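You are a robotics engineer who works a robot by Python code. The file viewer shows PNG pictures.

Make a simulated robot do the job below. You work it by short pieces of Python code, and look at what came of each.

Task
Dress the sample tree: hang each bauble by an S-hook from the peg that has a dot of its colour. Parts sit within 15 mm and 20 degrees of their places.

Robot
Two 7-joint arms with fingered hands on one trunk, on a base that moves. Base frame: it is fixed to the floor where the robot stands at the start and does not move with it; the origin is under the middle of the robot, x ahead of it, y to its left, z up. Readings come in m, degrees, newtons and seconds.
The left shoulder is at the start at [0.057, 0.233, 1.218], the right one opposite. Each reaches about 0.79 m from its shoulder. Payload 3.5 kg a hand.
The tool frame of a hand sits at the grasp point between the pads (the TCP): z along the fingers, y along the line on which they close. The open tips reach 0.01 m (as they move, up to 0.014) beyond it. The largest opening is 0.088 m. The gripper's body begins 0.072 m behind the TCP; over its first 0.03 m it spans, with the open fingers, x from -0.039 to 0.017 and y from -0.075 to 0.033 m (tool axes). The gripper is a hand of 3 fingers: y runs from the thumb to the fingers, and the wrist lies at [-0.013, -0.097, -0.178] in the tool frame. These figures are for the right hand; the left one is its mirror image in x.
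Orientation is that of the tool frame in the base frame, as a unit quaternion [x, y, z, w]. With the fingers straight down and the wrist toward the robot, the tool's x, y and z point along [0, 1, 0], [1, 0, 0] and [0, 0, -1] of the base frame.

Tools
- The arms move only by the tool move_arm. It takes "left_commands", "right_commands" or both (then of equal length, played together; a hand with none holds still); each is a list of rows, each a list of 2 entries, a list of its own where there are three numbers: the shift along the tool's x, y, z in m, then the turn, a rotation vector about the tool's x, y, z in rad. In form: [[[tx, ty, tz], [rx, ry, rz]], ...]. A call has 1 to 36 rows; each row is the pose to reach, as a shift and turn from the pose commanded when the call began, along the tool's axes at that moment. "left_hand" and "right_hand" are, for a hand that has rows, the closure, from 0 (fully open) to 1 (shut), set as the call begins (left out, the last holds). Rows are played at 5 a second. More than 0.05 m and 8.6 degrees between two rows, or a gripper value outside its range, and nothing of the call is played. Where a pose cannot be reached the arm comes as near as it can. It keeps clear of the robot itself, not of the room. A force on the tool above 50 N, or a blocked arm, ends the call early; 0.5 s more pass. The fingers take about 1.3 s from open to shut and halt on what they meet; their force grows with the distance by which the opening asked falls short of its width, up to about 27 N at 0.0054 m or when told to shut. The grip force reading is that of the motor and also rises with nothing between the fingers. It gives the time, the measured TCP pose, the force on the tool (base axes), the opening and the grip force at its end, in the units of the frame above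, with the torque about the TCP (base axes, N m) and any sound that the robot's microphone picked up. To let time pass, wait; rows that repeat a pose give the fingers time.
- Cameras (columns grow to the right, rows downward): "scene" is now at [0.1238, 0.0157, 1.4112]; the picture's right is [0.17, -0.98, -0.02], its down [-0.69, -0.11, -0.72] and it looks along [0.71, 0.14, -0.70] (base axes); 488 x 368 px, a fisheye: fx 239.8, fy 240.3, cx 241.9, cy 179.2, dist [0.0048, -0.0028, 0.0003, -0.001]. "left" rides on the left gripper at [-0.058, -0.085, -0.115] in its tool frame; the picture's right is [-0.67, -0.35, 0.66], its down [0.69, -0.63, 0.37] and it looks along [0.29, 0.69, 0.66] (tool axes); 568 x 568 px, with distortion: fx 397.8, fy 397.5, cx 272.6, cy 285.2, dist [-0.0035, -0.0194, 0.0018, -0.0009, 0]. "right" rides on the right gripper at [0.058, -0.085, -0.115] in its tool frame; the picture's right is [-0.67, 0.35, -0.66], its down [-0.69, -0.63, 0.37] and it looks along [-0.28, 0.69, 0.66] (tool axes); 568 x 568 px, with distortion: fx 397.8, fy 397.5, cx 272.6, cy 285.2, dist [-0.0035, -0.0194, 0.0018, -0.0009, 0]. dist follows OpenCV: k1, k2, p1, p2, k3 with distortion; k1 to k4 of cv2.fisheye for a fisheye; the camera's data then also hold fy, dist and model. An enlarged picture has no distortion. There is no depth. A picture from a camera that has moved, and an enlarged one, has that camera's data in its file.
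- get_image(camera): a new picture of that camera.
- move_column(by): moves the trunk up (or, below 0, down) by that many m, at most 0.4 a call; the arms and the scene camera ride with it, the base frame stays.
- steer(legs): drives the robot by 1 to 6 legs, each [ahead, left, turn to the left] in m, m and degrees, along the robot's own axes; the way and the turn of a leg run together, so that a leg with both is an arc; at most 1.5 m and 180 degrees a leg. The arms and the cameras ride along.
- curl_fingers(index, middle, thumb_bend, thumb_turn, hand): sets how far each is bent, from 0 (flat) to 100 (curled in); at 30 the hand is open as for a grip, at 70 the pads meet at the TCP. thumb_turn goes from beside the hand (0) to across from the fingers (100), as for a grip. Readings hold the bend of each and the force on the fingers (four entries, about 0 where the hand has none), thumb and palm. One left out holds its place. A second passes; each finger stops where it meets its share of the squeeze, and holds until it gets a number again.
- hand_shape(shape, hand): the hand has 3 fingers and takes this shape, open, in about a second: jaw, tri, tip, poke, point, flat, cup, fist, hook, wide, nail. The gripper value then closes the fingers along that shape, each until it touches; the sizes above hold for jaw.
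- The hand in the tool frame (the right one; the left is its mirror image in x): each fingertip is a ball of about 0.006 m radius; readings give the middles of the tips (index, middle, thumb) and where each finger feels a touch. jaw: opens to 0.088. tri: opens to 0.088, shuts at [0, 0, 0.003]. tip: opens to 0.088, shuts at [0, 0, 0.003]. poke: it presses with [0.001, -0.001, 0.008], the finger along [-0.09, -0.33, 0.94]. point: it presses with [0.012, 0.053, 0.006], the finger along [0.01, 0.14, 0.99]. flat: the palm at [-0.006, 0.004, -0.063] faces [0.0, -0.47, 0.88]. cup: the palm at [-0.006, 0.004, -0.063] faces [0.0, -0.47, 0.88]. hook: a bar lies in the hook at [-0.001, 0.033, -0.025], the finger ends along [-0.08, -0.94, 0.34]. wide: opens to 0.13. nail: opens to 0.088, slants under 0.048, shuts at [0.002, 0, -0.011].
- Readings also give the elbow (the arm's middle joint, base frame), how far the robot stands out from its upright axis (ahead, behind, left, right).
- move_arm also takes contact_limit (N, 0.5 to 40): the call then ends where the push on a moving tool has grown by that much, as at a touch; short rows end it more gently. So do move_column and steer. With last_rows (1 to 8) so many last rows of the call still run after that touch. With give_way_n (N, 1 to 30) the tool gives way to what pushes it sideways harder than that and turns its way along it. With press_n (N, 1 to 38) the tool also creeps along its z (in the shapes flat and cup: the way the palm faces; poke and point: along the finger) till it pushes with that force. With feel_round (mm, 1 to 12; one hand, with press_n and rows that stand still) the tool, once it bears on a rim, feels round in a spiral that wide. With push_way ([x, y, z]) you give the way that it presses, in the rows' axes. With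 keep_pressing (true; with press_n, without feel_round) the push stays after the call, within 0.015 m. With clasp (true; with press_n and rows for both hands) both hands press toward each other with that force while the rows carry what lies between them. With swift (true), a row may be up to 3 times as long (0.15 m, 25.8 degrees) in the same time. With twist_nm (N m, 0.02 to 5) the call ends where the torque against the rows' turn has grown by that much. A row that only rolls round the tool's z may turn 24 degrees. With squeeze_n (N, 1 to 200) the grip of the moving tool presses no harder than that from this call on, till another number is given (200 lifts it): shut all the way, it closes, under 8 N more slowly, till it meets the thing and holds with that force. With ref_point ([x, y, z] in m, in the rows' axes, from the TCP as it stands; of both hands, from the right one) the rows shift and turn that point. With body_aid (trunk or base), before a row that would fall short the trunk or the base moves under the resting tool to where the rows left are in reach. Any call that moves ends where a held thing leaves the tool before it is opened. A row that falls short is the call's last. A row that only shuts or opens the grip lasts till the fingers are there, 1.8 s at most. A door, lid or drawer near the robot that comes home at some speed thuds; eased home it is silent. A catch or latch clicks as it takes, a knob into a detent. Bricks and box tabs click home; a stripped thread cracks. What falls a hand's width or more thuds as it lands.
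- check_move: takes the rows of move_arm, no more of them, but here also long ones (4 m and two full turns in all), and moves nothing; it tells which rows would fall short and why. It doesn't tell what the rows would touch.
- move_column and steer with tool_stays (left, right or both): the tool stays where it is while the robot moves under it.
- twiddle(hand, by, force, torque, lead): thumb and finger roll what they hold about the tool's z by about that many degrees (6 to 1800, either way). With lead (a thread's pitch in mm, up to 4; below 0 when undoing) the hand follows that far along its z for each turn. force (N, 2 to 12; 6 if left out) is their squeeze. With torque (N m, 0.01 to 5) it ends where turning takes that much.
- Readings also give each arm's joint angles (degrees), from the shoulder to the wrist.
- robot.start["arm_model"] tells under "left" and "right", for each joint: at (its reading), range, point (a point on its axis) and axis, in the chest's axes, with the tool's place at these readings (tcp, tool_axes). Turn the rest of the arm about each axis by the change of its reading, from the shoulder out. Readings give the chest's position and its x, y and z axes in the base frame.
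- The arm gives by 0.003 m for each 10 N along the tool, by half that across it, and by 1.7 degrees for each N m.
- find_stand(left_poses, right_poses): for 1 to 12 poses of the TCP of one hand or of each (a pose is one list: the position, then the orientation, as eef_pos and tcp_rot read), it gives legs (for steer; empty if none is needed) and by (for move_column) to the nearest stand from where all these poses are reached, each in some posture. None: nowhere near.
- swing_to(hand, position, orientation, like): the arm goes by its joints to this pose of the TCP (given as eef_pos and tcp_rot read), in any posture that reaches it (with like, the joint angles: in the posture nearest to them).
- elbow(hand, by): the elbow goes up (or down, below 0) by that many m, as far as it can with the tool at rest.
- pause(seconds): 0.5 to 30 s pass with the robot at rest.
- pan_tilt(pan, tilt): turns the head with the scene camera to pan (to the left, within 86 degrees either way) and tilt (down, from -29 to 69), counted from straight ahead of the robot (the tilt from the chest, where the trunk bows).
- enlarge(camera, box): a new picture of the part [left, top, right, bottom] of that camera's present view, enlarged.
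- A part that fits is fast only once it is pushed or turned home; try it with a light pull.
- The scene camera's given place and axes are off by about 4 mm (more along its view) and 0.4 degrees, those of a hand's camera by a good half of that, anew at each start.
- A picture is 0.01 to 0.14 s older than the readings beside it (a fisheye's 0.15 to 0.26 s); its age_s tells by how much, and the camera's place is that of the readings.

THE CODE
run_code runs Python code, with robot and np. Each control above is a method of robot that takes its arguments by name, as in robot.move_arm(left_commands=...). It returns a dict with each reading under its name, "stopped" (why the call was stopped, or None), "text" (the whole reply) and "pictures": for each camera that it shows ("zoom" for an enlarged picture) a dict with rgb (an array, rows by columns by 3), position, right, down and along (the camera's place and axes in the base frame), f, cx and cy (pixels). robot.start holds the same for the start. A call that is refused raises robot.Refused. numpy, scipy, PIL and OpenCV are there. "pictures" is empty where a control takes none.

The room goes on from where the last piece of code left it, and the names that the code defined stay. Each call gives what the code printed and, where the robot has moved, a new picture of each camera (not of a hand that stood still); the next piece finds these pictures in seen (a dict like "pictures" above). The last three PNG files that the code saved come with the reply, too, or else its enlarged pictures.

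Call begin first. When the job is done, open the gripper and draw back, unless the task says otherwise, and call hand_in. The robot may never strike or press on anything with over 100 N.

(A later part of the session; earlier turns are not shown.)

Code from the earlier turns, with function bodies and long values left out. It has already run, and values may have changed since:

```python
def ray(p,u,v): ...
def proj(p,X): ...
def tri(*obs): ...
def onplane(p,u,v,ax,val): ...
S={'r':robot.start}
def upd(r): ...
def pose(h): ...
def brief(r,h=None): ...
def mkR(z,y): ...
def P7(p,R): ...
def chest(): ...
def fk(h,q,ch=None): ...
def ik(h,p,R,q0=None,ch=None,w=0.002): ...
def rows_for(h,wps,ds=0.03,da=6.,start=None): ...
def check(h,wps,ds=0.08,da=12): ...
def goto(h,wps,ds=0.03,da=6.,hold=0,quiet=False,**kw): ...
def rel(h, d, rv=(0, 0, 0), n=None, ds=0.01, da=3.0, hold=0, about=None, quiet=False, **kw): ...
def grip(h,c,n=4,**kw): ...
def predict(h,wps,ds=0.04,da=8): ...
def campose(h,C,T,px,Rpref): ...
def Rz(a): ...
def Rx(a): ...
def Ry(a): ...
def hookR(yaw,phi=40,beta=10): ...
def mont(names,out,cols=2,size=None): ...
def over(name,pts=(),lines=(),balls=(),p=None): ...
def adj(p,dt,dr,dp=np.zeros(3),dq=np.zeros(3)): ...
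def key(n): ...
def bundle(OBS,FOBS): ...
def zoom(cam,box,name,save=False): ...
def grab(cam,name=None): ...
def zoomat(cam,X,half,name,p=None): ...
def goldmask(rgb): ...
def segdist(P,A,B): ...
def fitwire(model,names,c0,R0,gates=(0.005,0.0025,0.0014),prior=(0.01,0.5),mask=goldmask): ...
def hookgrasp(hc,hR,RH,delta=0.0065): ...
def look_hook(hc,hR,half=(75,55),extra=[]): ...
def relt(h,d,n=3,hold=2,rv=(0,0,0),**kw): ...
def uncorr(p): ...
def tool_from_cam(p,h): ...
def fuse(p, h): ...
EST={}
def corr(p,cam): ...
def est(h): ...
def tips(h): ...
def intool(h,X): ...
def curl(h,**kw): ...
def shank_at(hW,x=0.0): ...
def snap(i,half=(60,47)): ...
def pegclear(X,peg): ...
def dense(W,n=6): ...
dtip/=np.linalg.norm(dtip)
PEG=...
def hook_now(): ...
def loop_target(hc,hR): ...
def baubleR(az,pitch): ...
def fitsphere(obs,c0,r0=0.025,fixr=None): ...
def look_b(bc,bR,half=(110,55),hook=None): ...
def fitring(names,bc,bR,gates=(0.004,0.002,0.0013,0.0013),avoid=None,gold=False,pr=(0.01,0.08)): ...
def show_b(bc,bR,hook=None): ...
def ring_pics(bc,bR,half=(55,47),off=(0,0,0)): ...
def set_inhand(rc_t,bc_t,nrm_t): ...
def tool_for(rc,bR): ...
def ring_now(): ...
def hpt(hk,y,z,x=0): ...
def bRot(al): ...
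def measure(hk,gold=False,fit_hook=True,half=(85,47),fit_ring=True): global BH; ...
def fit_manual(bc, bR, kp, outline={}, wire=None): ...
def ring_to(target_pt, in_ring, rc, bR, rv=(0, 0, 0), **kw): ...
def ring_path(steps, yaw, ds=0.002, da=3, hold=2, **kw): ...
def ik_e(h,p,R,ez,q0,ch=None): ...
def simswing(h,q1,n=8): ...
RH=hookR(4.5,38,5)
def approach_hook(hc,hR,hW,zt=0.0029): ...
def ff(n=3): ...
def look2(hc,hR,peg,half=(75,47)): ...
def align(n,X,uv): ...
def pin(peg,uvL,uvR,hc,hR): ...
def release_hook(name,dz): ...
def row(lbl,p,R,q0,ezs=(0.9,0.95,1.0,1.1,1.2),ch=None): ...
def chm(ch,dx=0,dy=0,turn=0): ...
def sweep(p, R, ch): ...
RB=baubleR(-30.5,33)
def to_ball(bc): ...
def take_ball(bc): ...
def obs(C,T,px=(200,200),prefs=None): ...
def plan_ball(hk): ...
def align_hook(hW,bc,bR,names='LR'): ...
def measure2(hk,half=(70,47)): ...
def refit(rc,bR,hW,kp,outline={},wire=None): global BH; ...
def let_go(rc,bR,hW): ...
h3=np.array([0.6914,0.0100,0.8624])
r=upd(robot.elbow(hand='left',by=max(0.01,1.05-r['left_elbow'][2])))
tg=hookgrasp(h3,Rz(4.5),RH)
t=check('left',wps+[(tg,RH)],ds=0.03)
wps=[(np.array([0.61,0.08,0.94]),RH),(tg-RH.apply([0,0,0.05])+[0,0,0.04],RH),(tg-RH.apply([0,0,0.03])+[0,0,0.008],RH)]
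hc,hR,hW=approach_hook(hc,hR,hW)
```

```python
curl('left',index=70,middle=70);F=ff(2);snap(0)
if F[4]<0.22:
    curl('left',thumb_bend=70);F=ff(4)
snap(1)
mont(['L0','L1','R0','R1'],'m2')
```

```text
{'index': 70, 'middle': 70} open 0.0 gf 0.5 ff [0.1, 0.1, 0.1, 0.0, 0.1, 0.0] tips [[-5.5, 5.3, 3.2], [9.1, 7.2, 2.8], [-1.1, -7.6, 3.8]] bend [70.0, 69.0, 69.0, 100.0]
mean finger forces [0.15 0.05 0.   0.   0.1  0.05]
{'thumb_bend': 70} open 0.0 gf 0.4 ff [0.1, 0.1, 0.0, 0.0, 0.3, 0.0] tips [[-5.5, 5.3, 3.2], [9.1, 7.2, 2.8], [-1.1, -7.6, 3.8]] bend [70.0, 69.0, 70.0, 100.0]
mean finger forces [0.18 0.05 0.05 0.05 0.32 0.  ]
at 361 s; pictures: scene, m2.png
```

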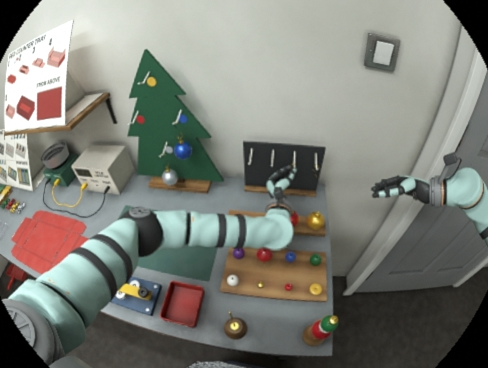

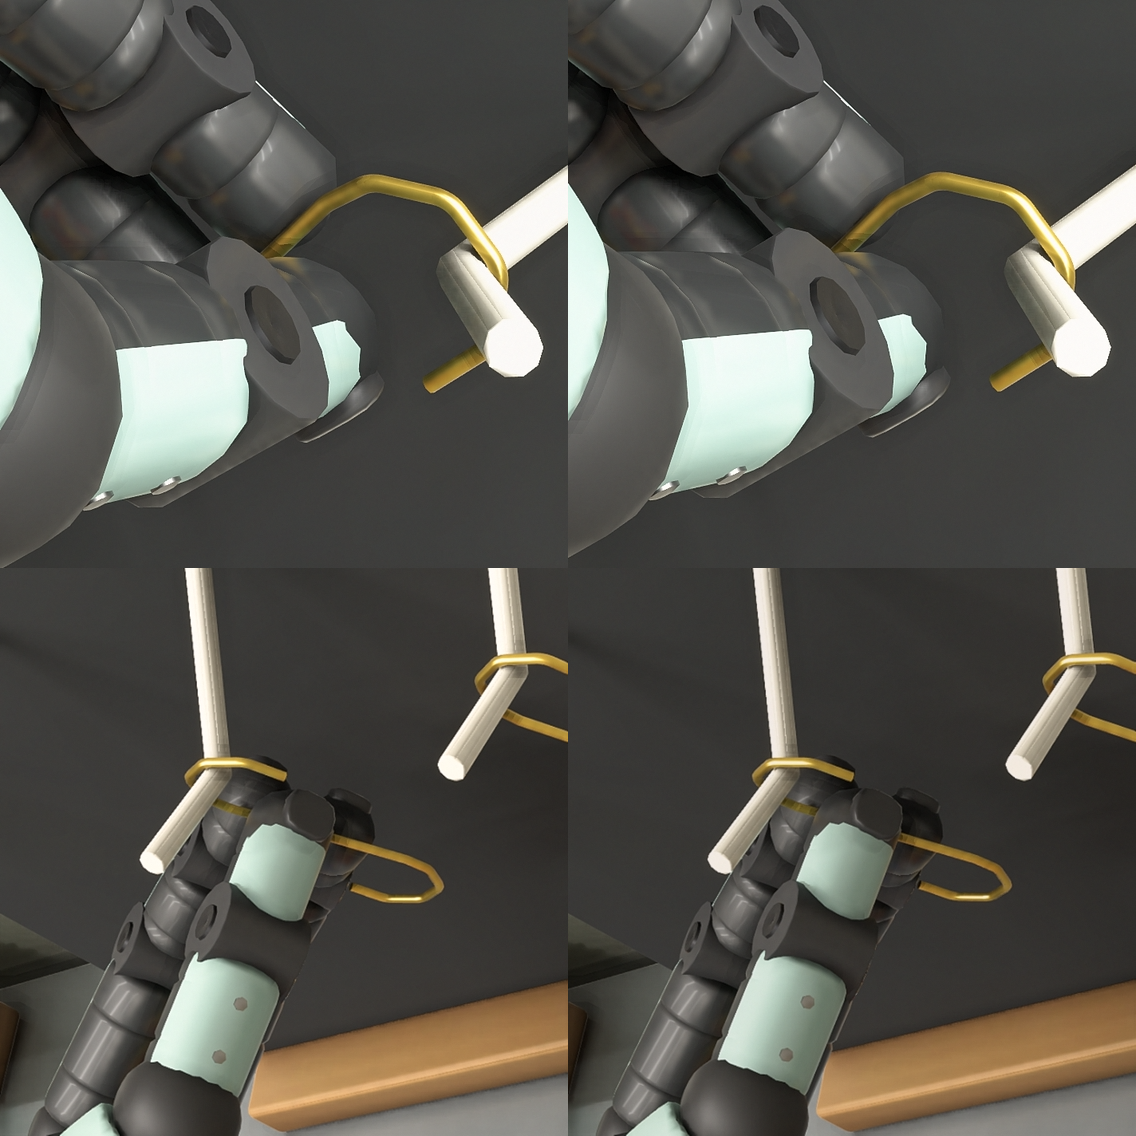

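```python
snap(0)
rel('left',[-0.001,0,0.0033],n=3,hold=2);snap(1)
r=upd(robot.pause(seconds=4));print(r['left_finger forces']);snap(2)
mont(['L0','L1','L2','R0','R1','R2'],'m1',cols=3)
name='red';K=PEG[name][1];p0,R0=pose('left');R1=Rz(8)*R0;p1=K+[0,0,-0.015]+dtip*0.045
w=[(p0+dtip*0.034,R0),(p0+[-0.07,0.01,0.055],R0),(np.array([0.575,0.22,0.97]),R1),(p1+[-0.03,0,0.005],R1),(p1,R1),(p1-dtip*0.045,R1)]
print(check('left',w,ds=0.04));predict('left',w,ds=0.06)
```

```text
left pos [0.6883, 0.0157, 0.8709] q [0.049, 0.625, -0.358, 0.692] F [-1.1, 0.7, 0.3] open 0.0 gf 0.1 J [72.5, 24.4, -80.3, 75.1, 129.9, 83.4, 19.5] elb [0.3621, 0.27, 0.9577]
[0.2, 0.1, 0.1, 0.0, 0.3, 0.0]
every row is in reach
left fingertips at the last pose, as now bent (base frame): [[0.647, 0.452, 0.997], [0.648, 0.447, 0.984], [0.641, 0.439, 0.999]]
[ 72.  27. -81.  85. 127.  92.  14.] e0.00 elb [0.361 0.284 0.96 ] wr [0.455 0.028 0.87 ]
[ 73.  34. -80. 101. 125. 103.   4.] e0.00 elb [0.362 0.315 0.979] wr [0.416 0.041 0.913]
[ 72.  42. -80. 110. 125. 106.   3.] e0.00 elb [0.351 0.356 0.99 ] wr [0.405 0.082 0.924]
[ 70.  51. -79. 117. 125. 107.   3.] e0.00 elb [0.334 0.396 1.005] wr [0.394 0.124 0.935]
[ 68.  59. -78. 123. 126. 106.   5.] e0.00 elb [0.312 0.433 1.023] wr [0.383 0.165 0.946]
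[ 67.  68. -78. 127. 127. 104.   9.] e0.00 elb [0.284 0.465 1.046] wr [0.373 0.207 0.957]
[ 65.  80. -77. 129. 133.  92.  18.] e0.00 elb [0.246 0.496 1.078] wr [0.372 0.262 0.969]
[ 64.  90. -77. 128. 136.  80.  29.] e0.00 elb [0.207 0.515 1.111] wr [0.371 0.318 0.981]
[ 62.  98. -77. 124. 138.  67.  41.] e0.00 elb [0.173 0.524 1.139] wr [0.37  0.374 0.993]
[ 61. 105. -77. 119. 136.  56.  54.] e0.00 elb [0.147 0.526 1.16 ] wr [0.369 0.43  1.005]
[ 63. 100. -77. 113. 138.  53.  52.] e0.00 elb [0.169 0.524 1.144] wr [0.399 0.43  1.   ]
[ 64.  92. -77. 102. 139.  49.  53.] e0.00 elb [0.201 0.517 1.118] wr [0.441 0.433 0.984]
at 367 s; pictures: scene, left, m1.png
```

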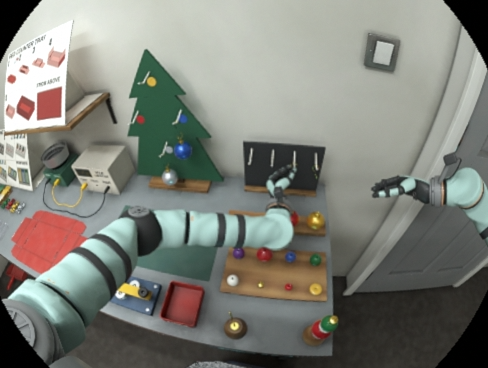

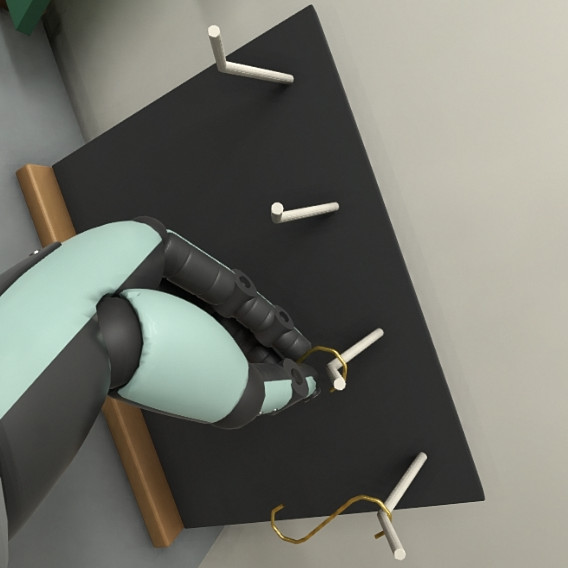

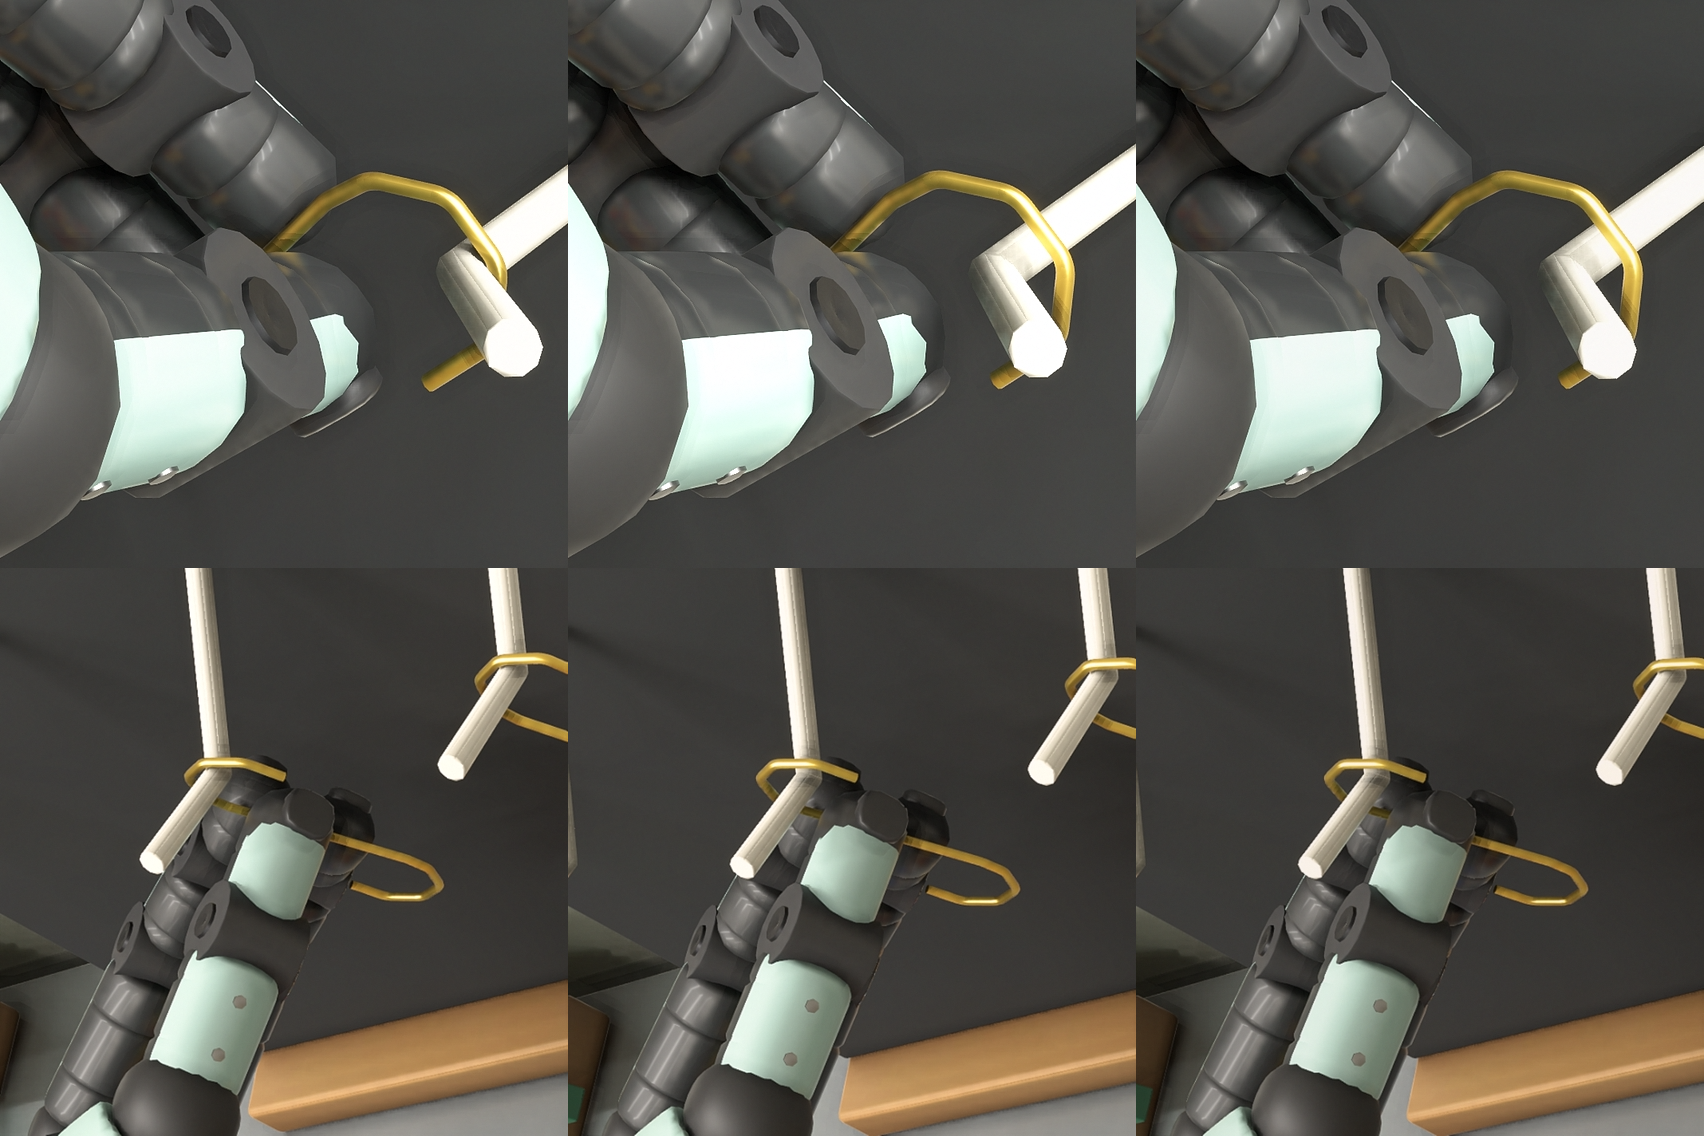

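```python
r=rel('left',dtip*0.034,n=12,hold=1);print(r['left_finger forces'])
hc,hR,hW=look_hook(hc+dtip*0.034+[-0.001,0,0.0033],hR,half=(70,47))
assert S['r']['left_finger forces'][4]>0.05
HT=(intool('left',hc),EST['left'][1].inv()*hR)
pre=K+[0,0,-0.0195]+dtip*0.045
p0,R0=pose('left');R1=Rz(8)*R0;p1=pre-R1.apply(HT[0])
r=goto('left',[(p0+[-0.04,0.01,0.04],R0),(np.array([0.575,0.22,0.97]),R1)],ds=0.014);print(r['left_finger forces'])
r=goto('left',[(p1+[-0.03,0,0.005],R1),(p1,R1)],ds=0.014,hold=2);print(r['left_finger forces'])
obs([0.48,0.0,1.13],[0.635,0.446,1.0],px=(200,200))
hc,hR,hW=look2(*hook_now(),PEG[name])
```

```text
left pos [0.6567, 0.0115, 0.8816] q [0.048, 0.626, -0.358, 0.692] F [-0.5, 1.0, -0.3] open 0.0 gf 0.3 J [72.2, 27.1, -81.2, 85.0, 127.4, 92.3, 13.7] elb [0.3563, 0.2829, 0.9626]
[0.3, 0.1, 0.1, 0.0, 0.3, 0.0]
fit c [0.6596 0.0073 0.878 ] zyx [ 3.6 -3.9  2.8] rms mm 0.45 [500, 500]
shank in tool mm [-8.7678 -0.3055  2.3563] [20.6423  1.2272  5.8581] tips [ -4.6142 -12.9517  11.9453] [16.4886 13.8734 -3.7309]
left pos [0.5745, 0.2206, 0.9706] q [0.003, 0.626, -0.309, 0.716] F [-0.2, 0.1, 0.2] open 0.0 gf 0.2 J [66.7, 68.5, -76.9, 128.1, 127.5, 104.4, 7.9] elb [0.2793, 0.4682, 1.0426]
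 err mm [-0.5  0.6  0.6] deg 0.26
[0.2, 0.1, 0.1, 0.1, 0.1, 0.1]
left pos [0.5982, 0.4465, 1.0136] q [0.007, 0.628, -0.307, 0.715] F [1.2, -0.2, -0.1] open 0.0 gf 0.6 J [58.9, 100.4, -72.2, 113.2, 139.2, 52.5, 51.2] elb [0.1586, 0.5295, 1.1429]
 err mm [ 1.3741 -0.3221  0.3488] deg 0.38
[0.1, 0.0, 0.1, 0.0, 0.2, 0.0]
roll 0
right pos [0.4913, 0.1262, 1.0411] q [-0.455, -0.587, -0.269, 0.613] F [-0.2, 0.5, -0.1] open 0.0076 gf 0.0 J [72.7, 34.8, -47.5, 99.2, -97.7, 38.6, -113.7] elb [0.3628, -0.3245, 0.9917]
 err mm [ 2.4166  0.281  -0.1336] deg 0.24
fit c [0.6031 0.4456 1.0092] zyx [15.2 -9.6  7.7] rms mm 0.49 [500, 500]
shank in tool mm [-9.4986  0.401   2.2966] [19.2465  6.0314  6.9421] tips [ -4.1164 -11.2709  12.491 ] [13.8643 17.7033 -3.2524]
peg px [[[434.0, 221.0], [419.0, 209.0], [587.0, 143.0]], [[298.0, 163.0], [386.0, 111.0], [422.0, -83.0]]]
at 383 s; pictures: scene, right, left, m1.png
```

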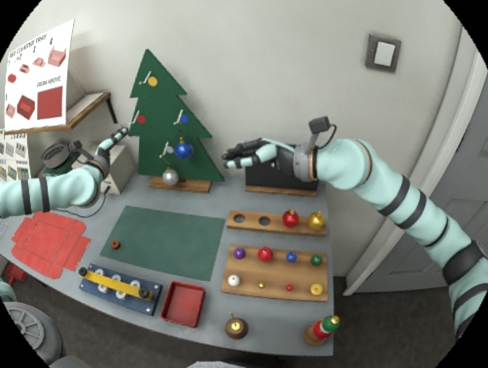

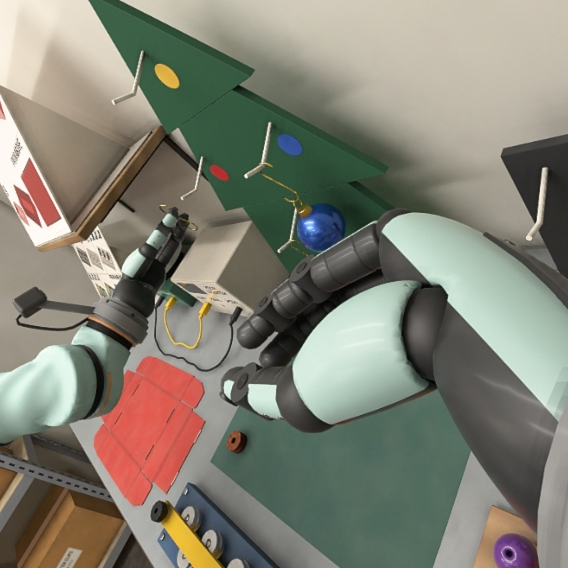

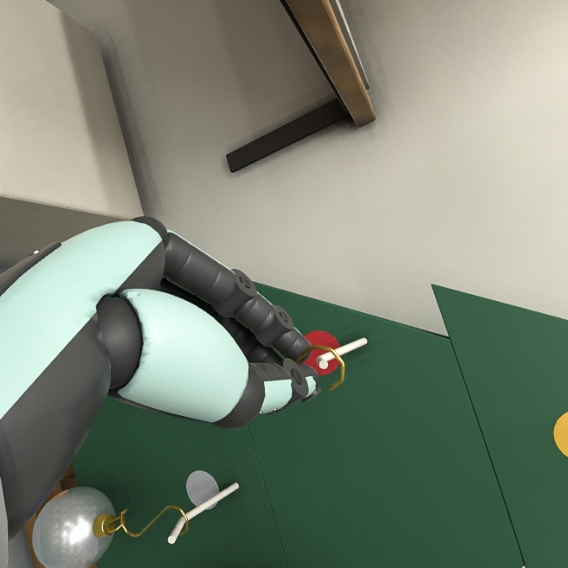

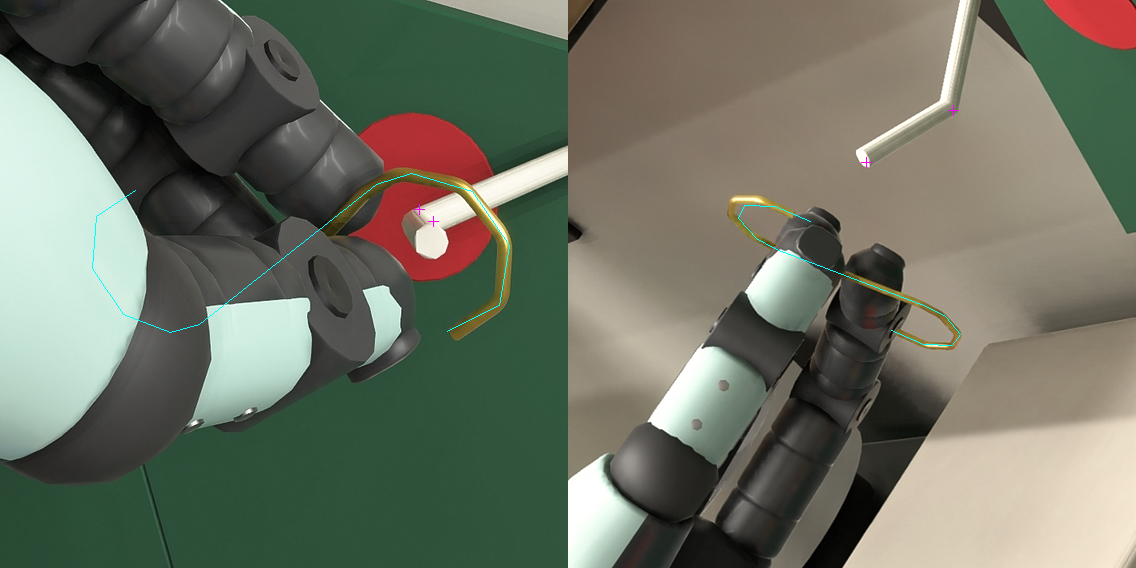

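```python
hc,hR,off=pin(PEG[name],(432,241),(295,158),hc,hR)
r=rel('left',off+dtip*0.006,n=6,hold=2)
hc,hR,hW=look2(*hook_now(),PEG[name])
```

```text
shift [0.3322 2.0812 0.7384] [-0.3621 -0.1295 -0.9967]
fit c [0.6025 0.4456 1.0094] zyx [13.  -6.4  1.3] rms mm 0.43 [500, 500]
off [21.9223  0.3505 -8.8956] perp [ 0.0053 -1.4387 -0.2854]
left pos [0.6151, 0.4476, 1.0075] q [0.005, 0.629, -0.307, 0.714] F [-0.4, 0.6, -0.2] open 0.0 gf 0.6 J [64.0, 97.8, -76.9, 110.2, 139.5, 52.0, 51.3] elb [0.1723, 0.5241, 1.1363]
fit c [0.619  0.4458 1.0028] zyx [15.2 -9.6  6.8] rms mm 0.50 [500, 500]
shank in tool mm [-9.6278  0.1137  1.819 ] [19.119   5.4525  6.7878] tips [ -4.4545 -11.6702  11.9928] [13.9457 17.2364 -3.386 ]
peg px [[[447.0, 227.0], [429.0, 213.0], [611.0, 141.0]], [[225.0, 208.0], [313.0, 156.0], [349.0, -39.0]]]
at 385 s; pictures: scene, left, m1.png
```

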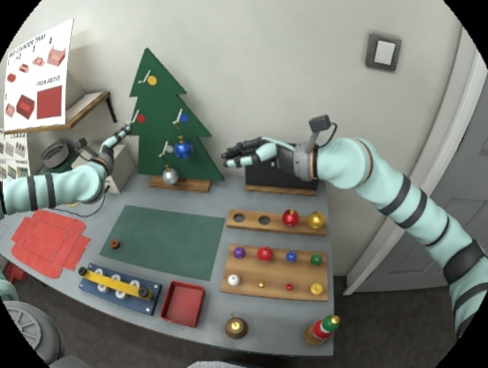

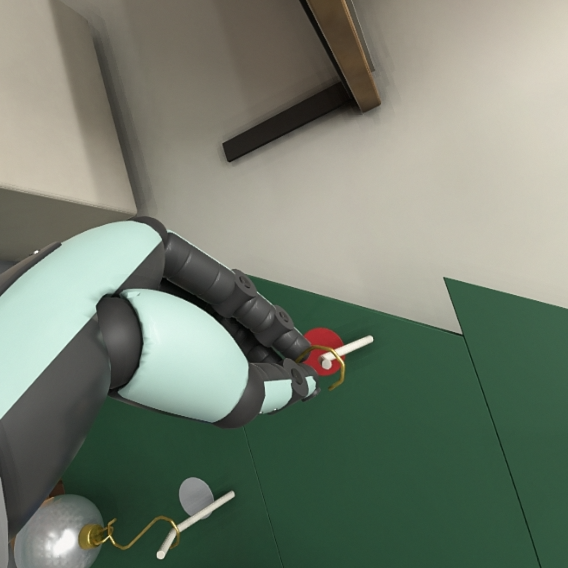

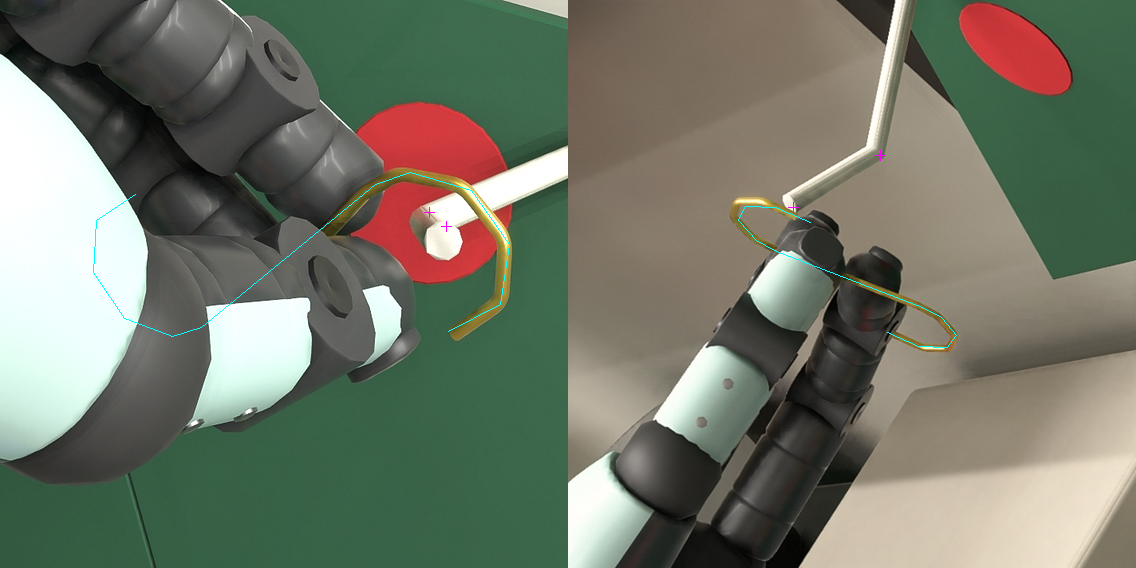

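```python
hc,hR,off=pin(PEG[name],(443,242),(222,203),hc,hR)
r=rel('left',off+(PEG[name][1]-PEG[name][0])+[0,0,-0.0002],n=10,hold=2);print(r['left_finger forces'])
hc,hR,hW=look2(*hook_now(),PEG[name])
```

```text
shift [0.2957 1.3885 0.7171] [-0.3636 -0.1198 -0.9591]
fit c [0.6183 0.4452 1.0029] zyx [13.2 -6.5  0.9] rms mm 0.42 [500, 500]
off [ 6.1583  0.6291 -2.4019] perp [-0.003   0.1262  0.0186]
left pos [0.6411, 0.4496, 0.9969] q [0.006, 0.627, -0.307, 0.715] F [0.5, 0.2, 0.3] open 0.0 gf 0.1 J [64.6, 92.7, -76.3, 103.3, 139.9, 49.4, 51.6] elb [0.1957, 0.5207, 1.1212]
[0.1, 0.1, 0.0, 0.1, 0.3, 0.1]
fit c [0.6462 0.4479 0.9926] zyx [14.  -9.4  7. ] rms mm 0.51 [500, 500]
shank in tool mm [-9.546   0.3162  2.1184] [19.294   5.436   6.7668] tips [ -4.2975 -11.6366  12.0538] [14.0455 17.3889 -3.1686]
peg px [[[471.0, 258.0], [446.0, 237.0], [654.0, 149.0]], [[116.0, 281.0], [203.0, 229.0], [240.0, 35.0]]]
at 388 s; pictures: scene, left, m1.png
```

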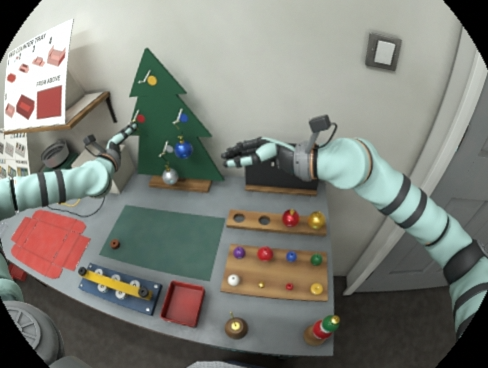

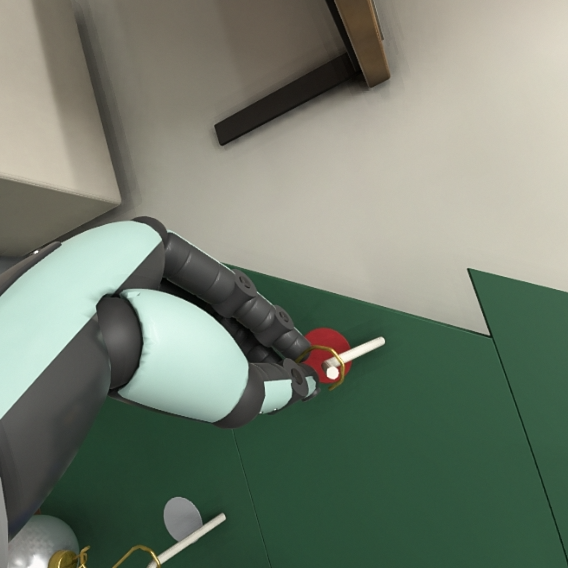

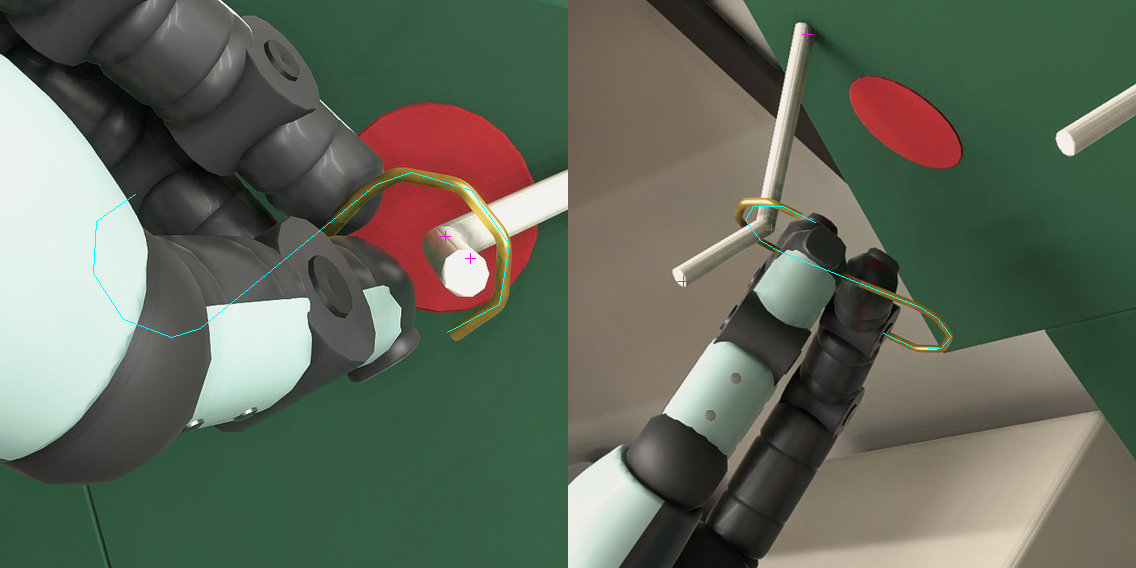

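```python
release_hook('red',0.0028)
```

```text
left pos [0.6424, 0.4491, 0.9947] q [0.006, 0.628, -0.307, 0.715] F [-0.7, 0.1, -0.5] open 0.0 gf 0.1 J [64.2, 92.4, -76.3, 103.0, 139.2, 49.5, 52.0] elb [0.1983, 0.5195, 1.1189]
{'index': 68, 'middle': 68, 'thumb_bend': 67} open 0.0032 gf 0.1 ff [0.1, 0.0, 0.1, 0.0, 0.0, 0.1] tips [[-4.9, 8.0, 3.8], [8.2, 8.2, 3.7], [0.4, -9.7, 3.3]] bend [68.0, 68.0, 68.0, 100.0]
{'index': 64, 'middle': 64, 'thumb_bend': 64} open 0.0102 gf 0.2 ff [0.0, 0.0, 0.1, 0.0, 0.1, 0.1] tips [[-4.5, 12.1, 2.6], [8.5, 12.2, 4.3], [0.7, -13.2, 2.5]] bend [65.0, 64.0, 65.0, 100.0]
left pos [0.6088, 0.464, 0.9859] q [0.006, 0.628, -0.307, 0.715] F [1.0, 0.7, 0.0] open 0.0108 gf 0.0 J [59.7, 97.2, -76.3, 107.4, 133.5, 51.5, 57.1] elb [0.1738, 0.5295, 1.128]
fit c [0.6422 0.4448 0.9902] zyx [13.2 -0.6  1.1] rms mm 0.51 [500, 500]
shank in tool mm [-9.0466  8.5224 52.81  ] [20.4445  8.626  55.945 ] tips [-5.4587 -3.8549 62.9617] [16.8567 21.0033 45.7933]
at 396 s; pictures: scene, left, m1.png
```

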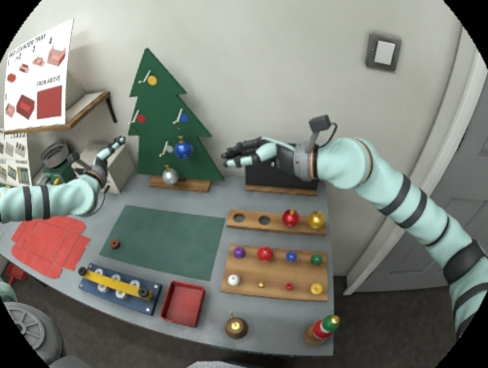

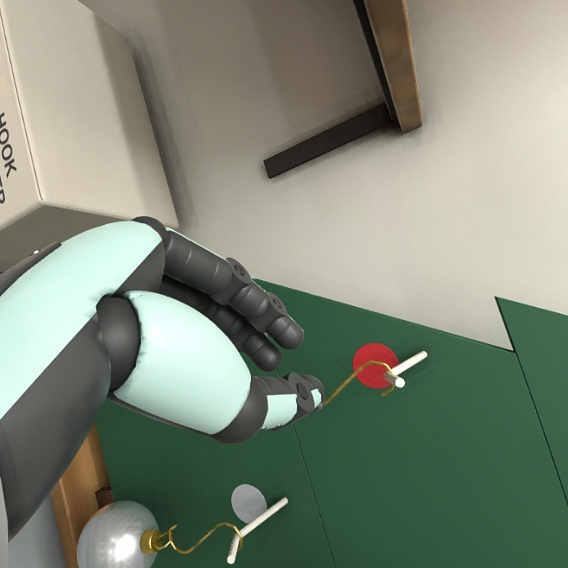

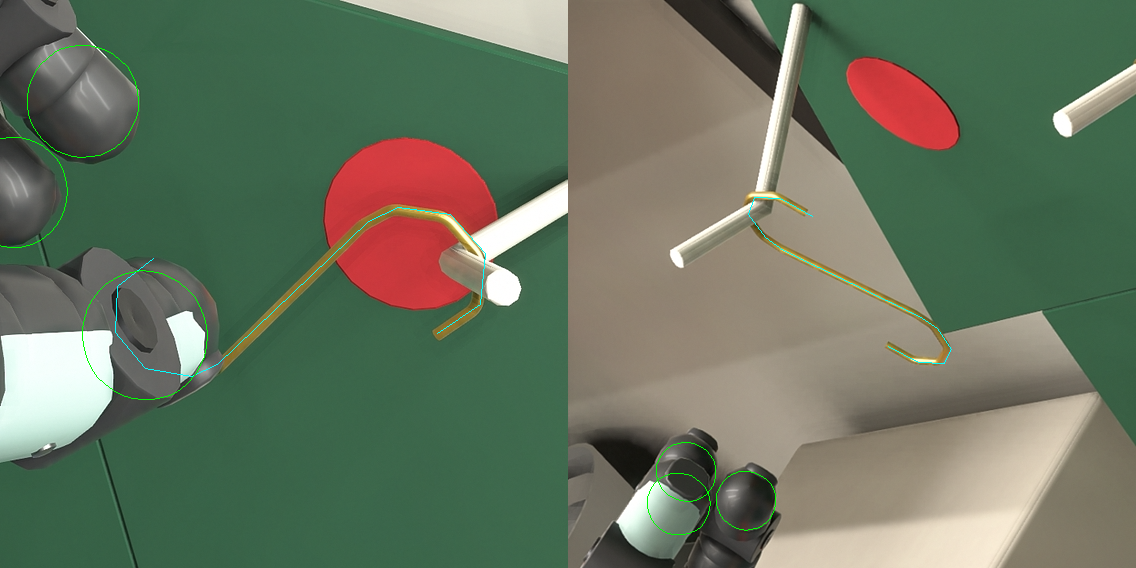

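```python
B0=np.array([0.5940,0.0040,0.7732])
obs([0.60,-0.28,1.04],B0+[0,0,0.007],px=(170,220))
p0,R0=pose('left')
goto('left',[(np.array([0.55,0.38,0.98]),R0),(np.array([0.56,0.22,0.96]),R0)],ds=0.02)
wps=[(np.array([0.59,0.10,0.91]),RB),(B0-RB.apply([0,0,0.035])+[0,0,0.04],RB)]
t=check('left',wps+[(B0,RB)],ds=0.03,da=8);print(t);predict('left',wps,ds=0.05,da=12)
assert t.startswith('every')
r=goto('left',wps,ds=0.016,da=4,hold=2)
upd(robot.hand_shape(shape='jaw',hand='left'));grip('left',0.28,n=5)
look_b(B0,Rz(4.5),half=(100,47))
```

```text
roll 0
right pos [0.5497, -0.2035, 0.9176] q [-0.623, -0.462, -0.01, 0.631] F [-0.1, 0.0, 0.4] open 0.0076 gf 0.0 J [68.0, 62.1, -51.9, 69.8, -78.0, 94.2, -162.2] elb [0.3066, -0.4455, 1.0398]
 err mm [-1.9552 -1.5499  1.6363] deg 0.34
left pos [0.5591, 0.2224, 0.9589] q [0.006, 0.628, -0.308, 0.715] F [0.1, 0.6, 0.3] open 0.0108 gf 0.0 J [63.5, 68.5, -77.1, 129.7, 123.5, 106.2, 7.0] elb [0.2737, 0.4714, 1.0353]
 err mm [-0.9  2.4 -1.1] deg 0.00
every row is in reach
left fingertips at the last pose, as now bent (base frame): [[0.604, 0.013, 0.775], [0.598, 0.015, 0.763], [0.589, -0.008, 0.771]]
[ 67.  66. -79. 129. 130. 106.  -3.] e0.00 elb [0.291 0.458 1.039] wr [0.363 0.192 0.956]
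[ 72.  63. -80. 127. 137. 107. -13.] e0.00 elb [0.309 0.442 1.045] wr [0.37  0.173 0.966]
[ 77.  59. -82. 125. 144. 108. -23.] e0.00 elb [0.328 0.422 1.052] wr [0.38  0.15  0.977]
[ 81.  55. -83. 122. 151. 110. -32.] e0.00 elb [0.347 0.398 1.061] wr [0.392 0.124 0.987]
[ 86.  50. -85. 117. 159. 112. -42.] e0.00 elb [0.364 0.37  1.07 ] wr [0.406 0.096 0.996]
[ 85.  43. -88. 114. 155. 115. -40.] e0.00 elb [0.374 0.343 1.054] wr [0.399 0.069 0.97 ]
[ 85.  37. -90. 109. 152. 117. -39.] e0.00 elb [0.38  0.314 1.036] wr [0.392 0.042 0.944]
[ 83.  30. -92. 104. 150. 119. -38.] e0.00 elb [0.382 0.285 1.017] wr [0.385 0.015 0.919]
left pos [0.5683, 0.0196, 0.8311] q [0.232, 0.847, -0.126, 0.462] F [0.6, -0.6, 0.7] open 0.0108 gf 0.0 J [77.7, 30.6, -85.9, 105.1, 143.3, 120.7, -44.7] elb [0.3687, 0.2952, 0.9925]
 err mm [-0.4082  0.702  -1.1624] deg 0.24
left open 0.066 gf 0.0 ff [0.0, 0.0, 0.0, 0.0, 0.0, 0.0] tips [[-0.0049, 0.0374, 0.0035], [0.0083, 0.0384, 0.0032], [-0.0004, -0.0379, 0.0025]] bend [41.0, 41.0, 40.0, 99.0] None
at 412 s; pictures: scene, right, left, m1.png
```

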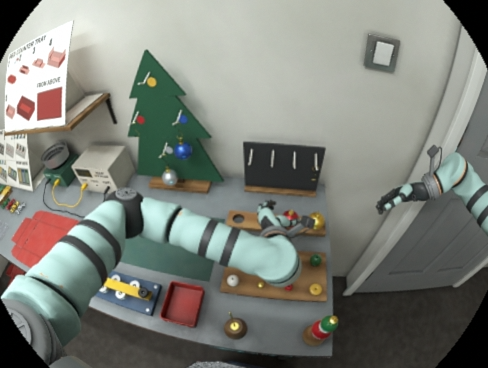

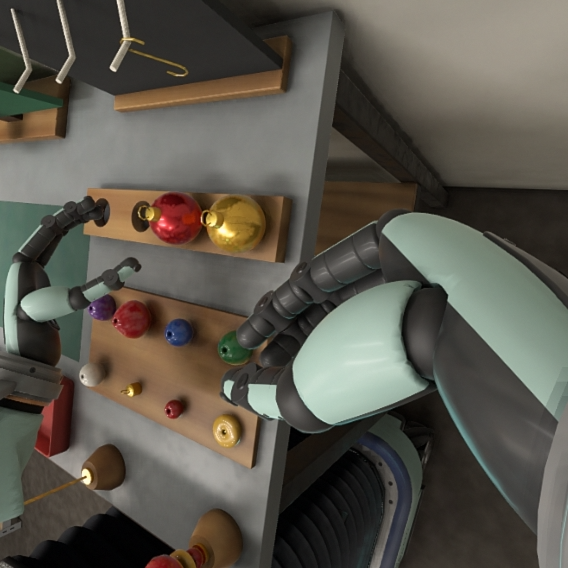

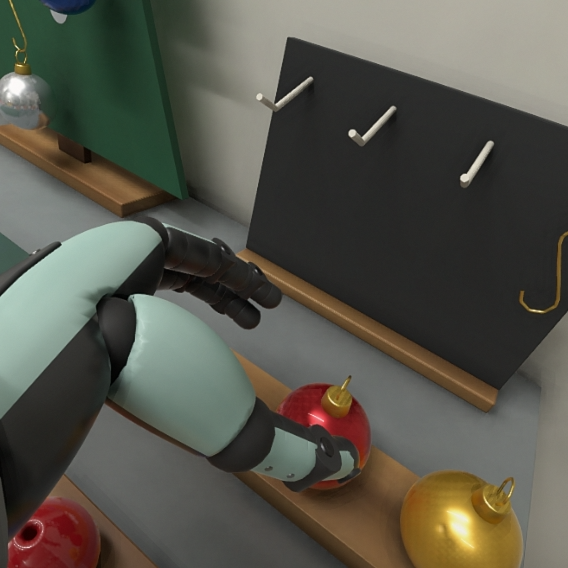

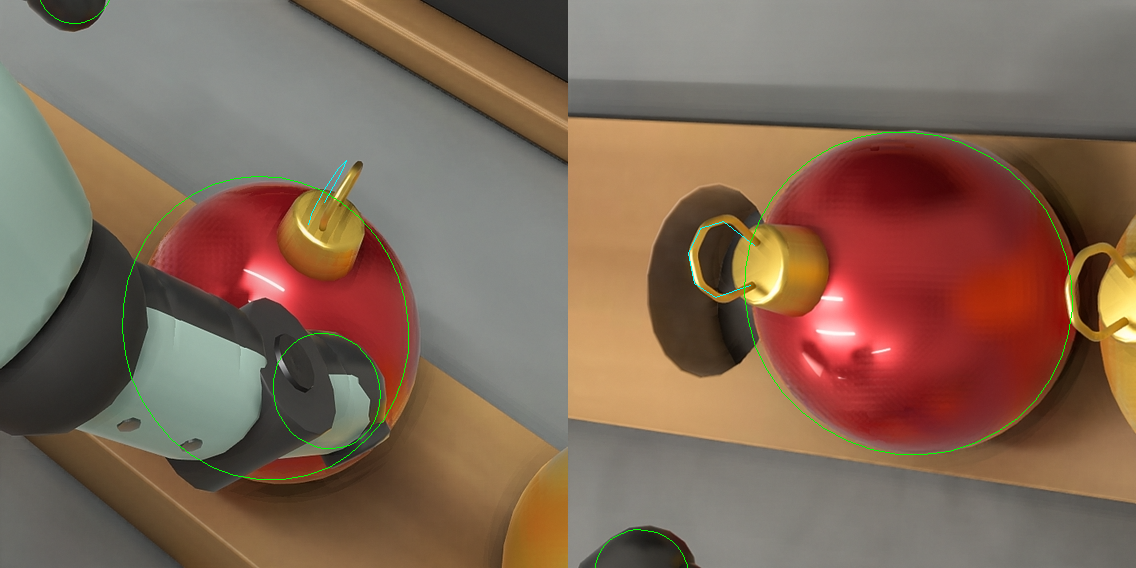

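```python
bc=B0+[0.0002,-0.0018,0]
to_ball(bc)
```

```text
left pos [0.5987, -0.0001, 0.7723] q [0.232, 0.847, -0.126, 0.461] F [-0.4, 0.4, -0.1] open 0.066 gf 0.1 J [71.9, 22.9, -84.6, 88.2, 144.4, 106.7, -38.6] elb [0.3535, 0.2618, 0.9499]
[ 2.4555  0.0902 -3.9529]
at 415 s; pictures: scene, left, m1.png
```

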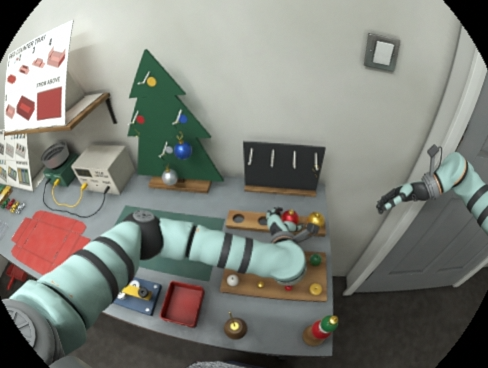

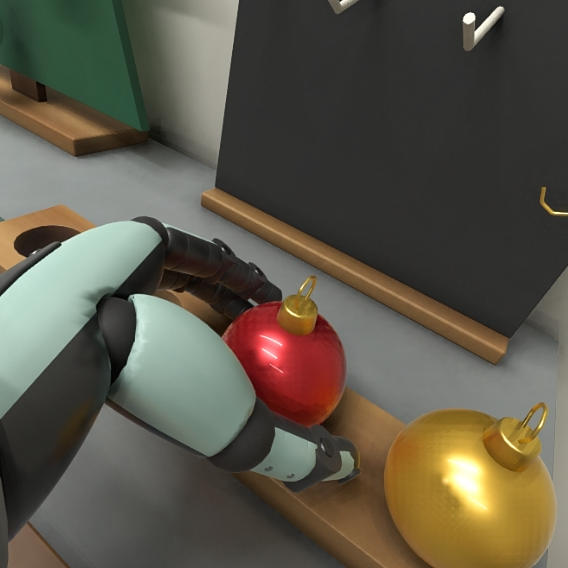

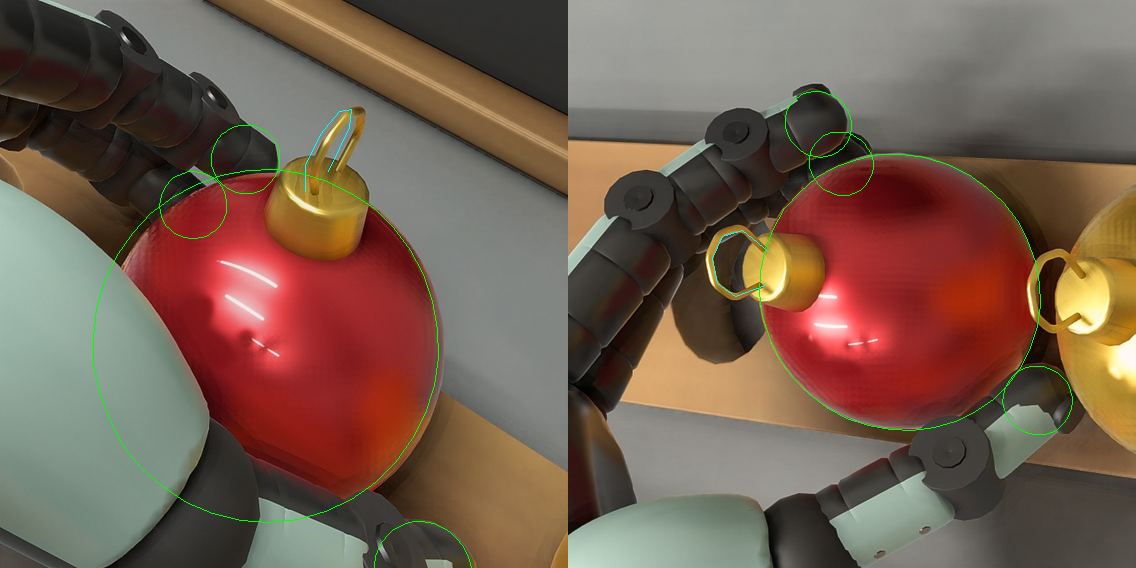

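```python
bc=take_ball(bc)
```

```text
left open 0.0416 gf 4.1 ff [2.8, 1.5, 0.1, 0.1, 3.9, 0.0] tips [[-0.0051, 0.0248, 0.0042], [0.0092, 0.0242, 0.0026], [0.0004, -0.032, 0.0025]] bend [53.0, 53.0, 49.0, 100.0] None
['left_touch: [[-0.0051, 0.0209, 0.0023], [0.0087, 0.0201, 0.0018], [-0.0001, -0.0271, 0.0008]]']
left pos [0.5971, 0.0001, 0.8044] q [0.231, 0.849, -0.125, 0.459] F [-1.0, 0.4, -0.1] open 0.0415 gf 3.7 J [74.3, 24.8, -82.9, 92.8, 145.2, 110.9, -42.8] elb [0.3645, 0.2702, 0.9668]
[2.7, 1.5, 0.0, 0.0, 4.1, 0.1] 0.0415
at 421 s; pictures: scene, left, m1.png
```

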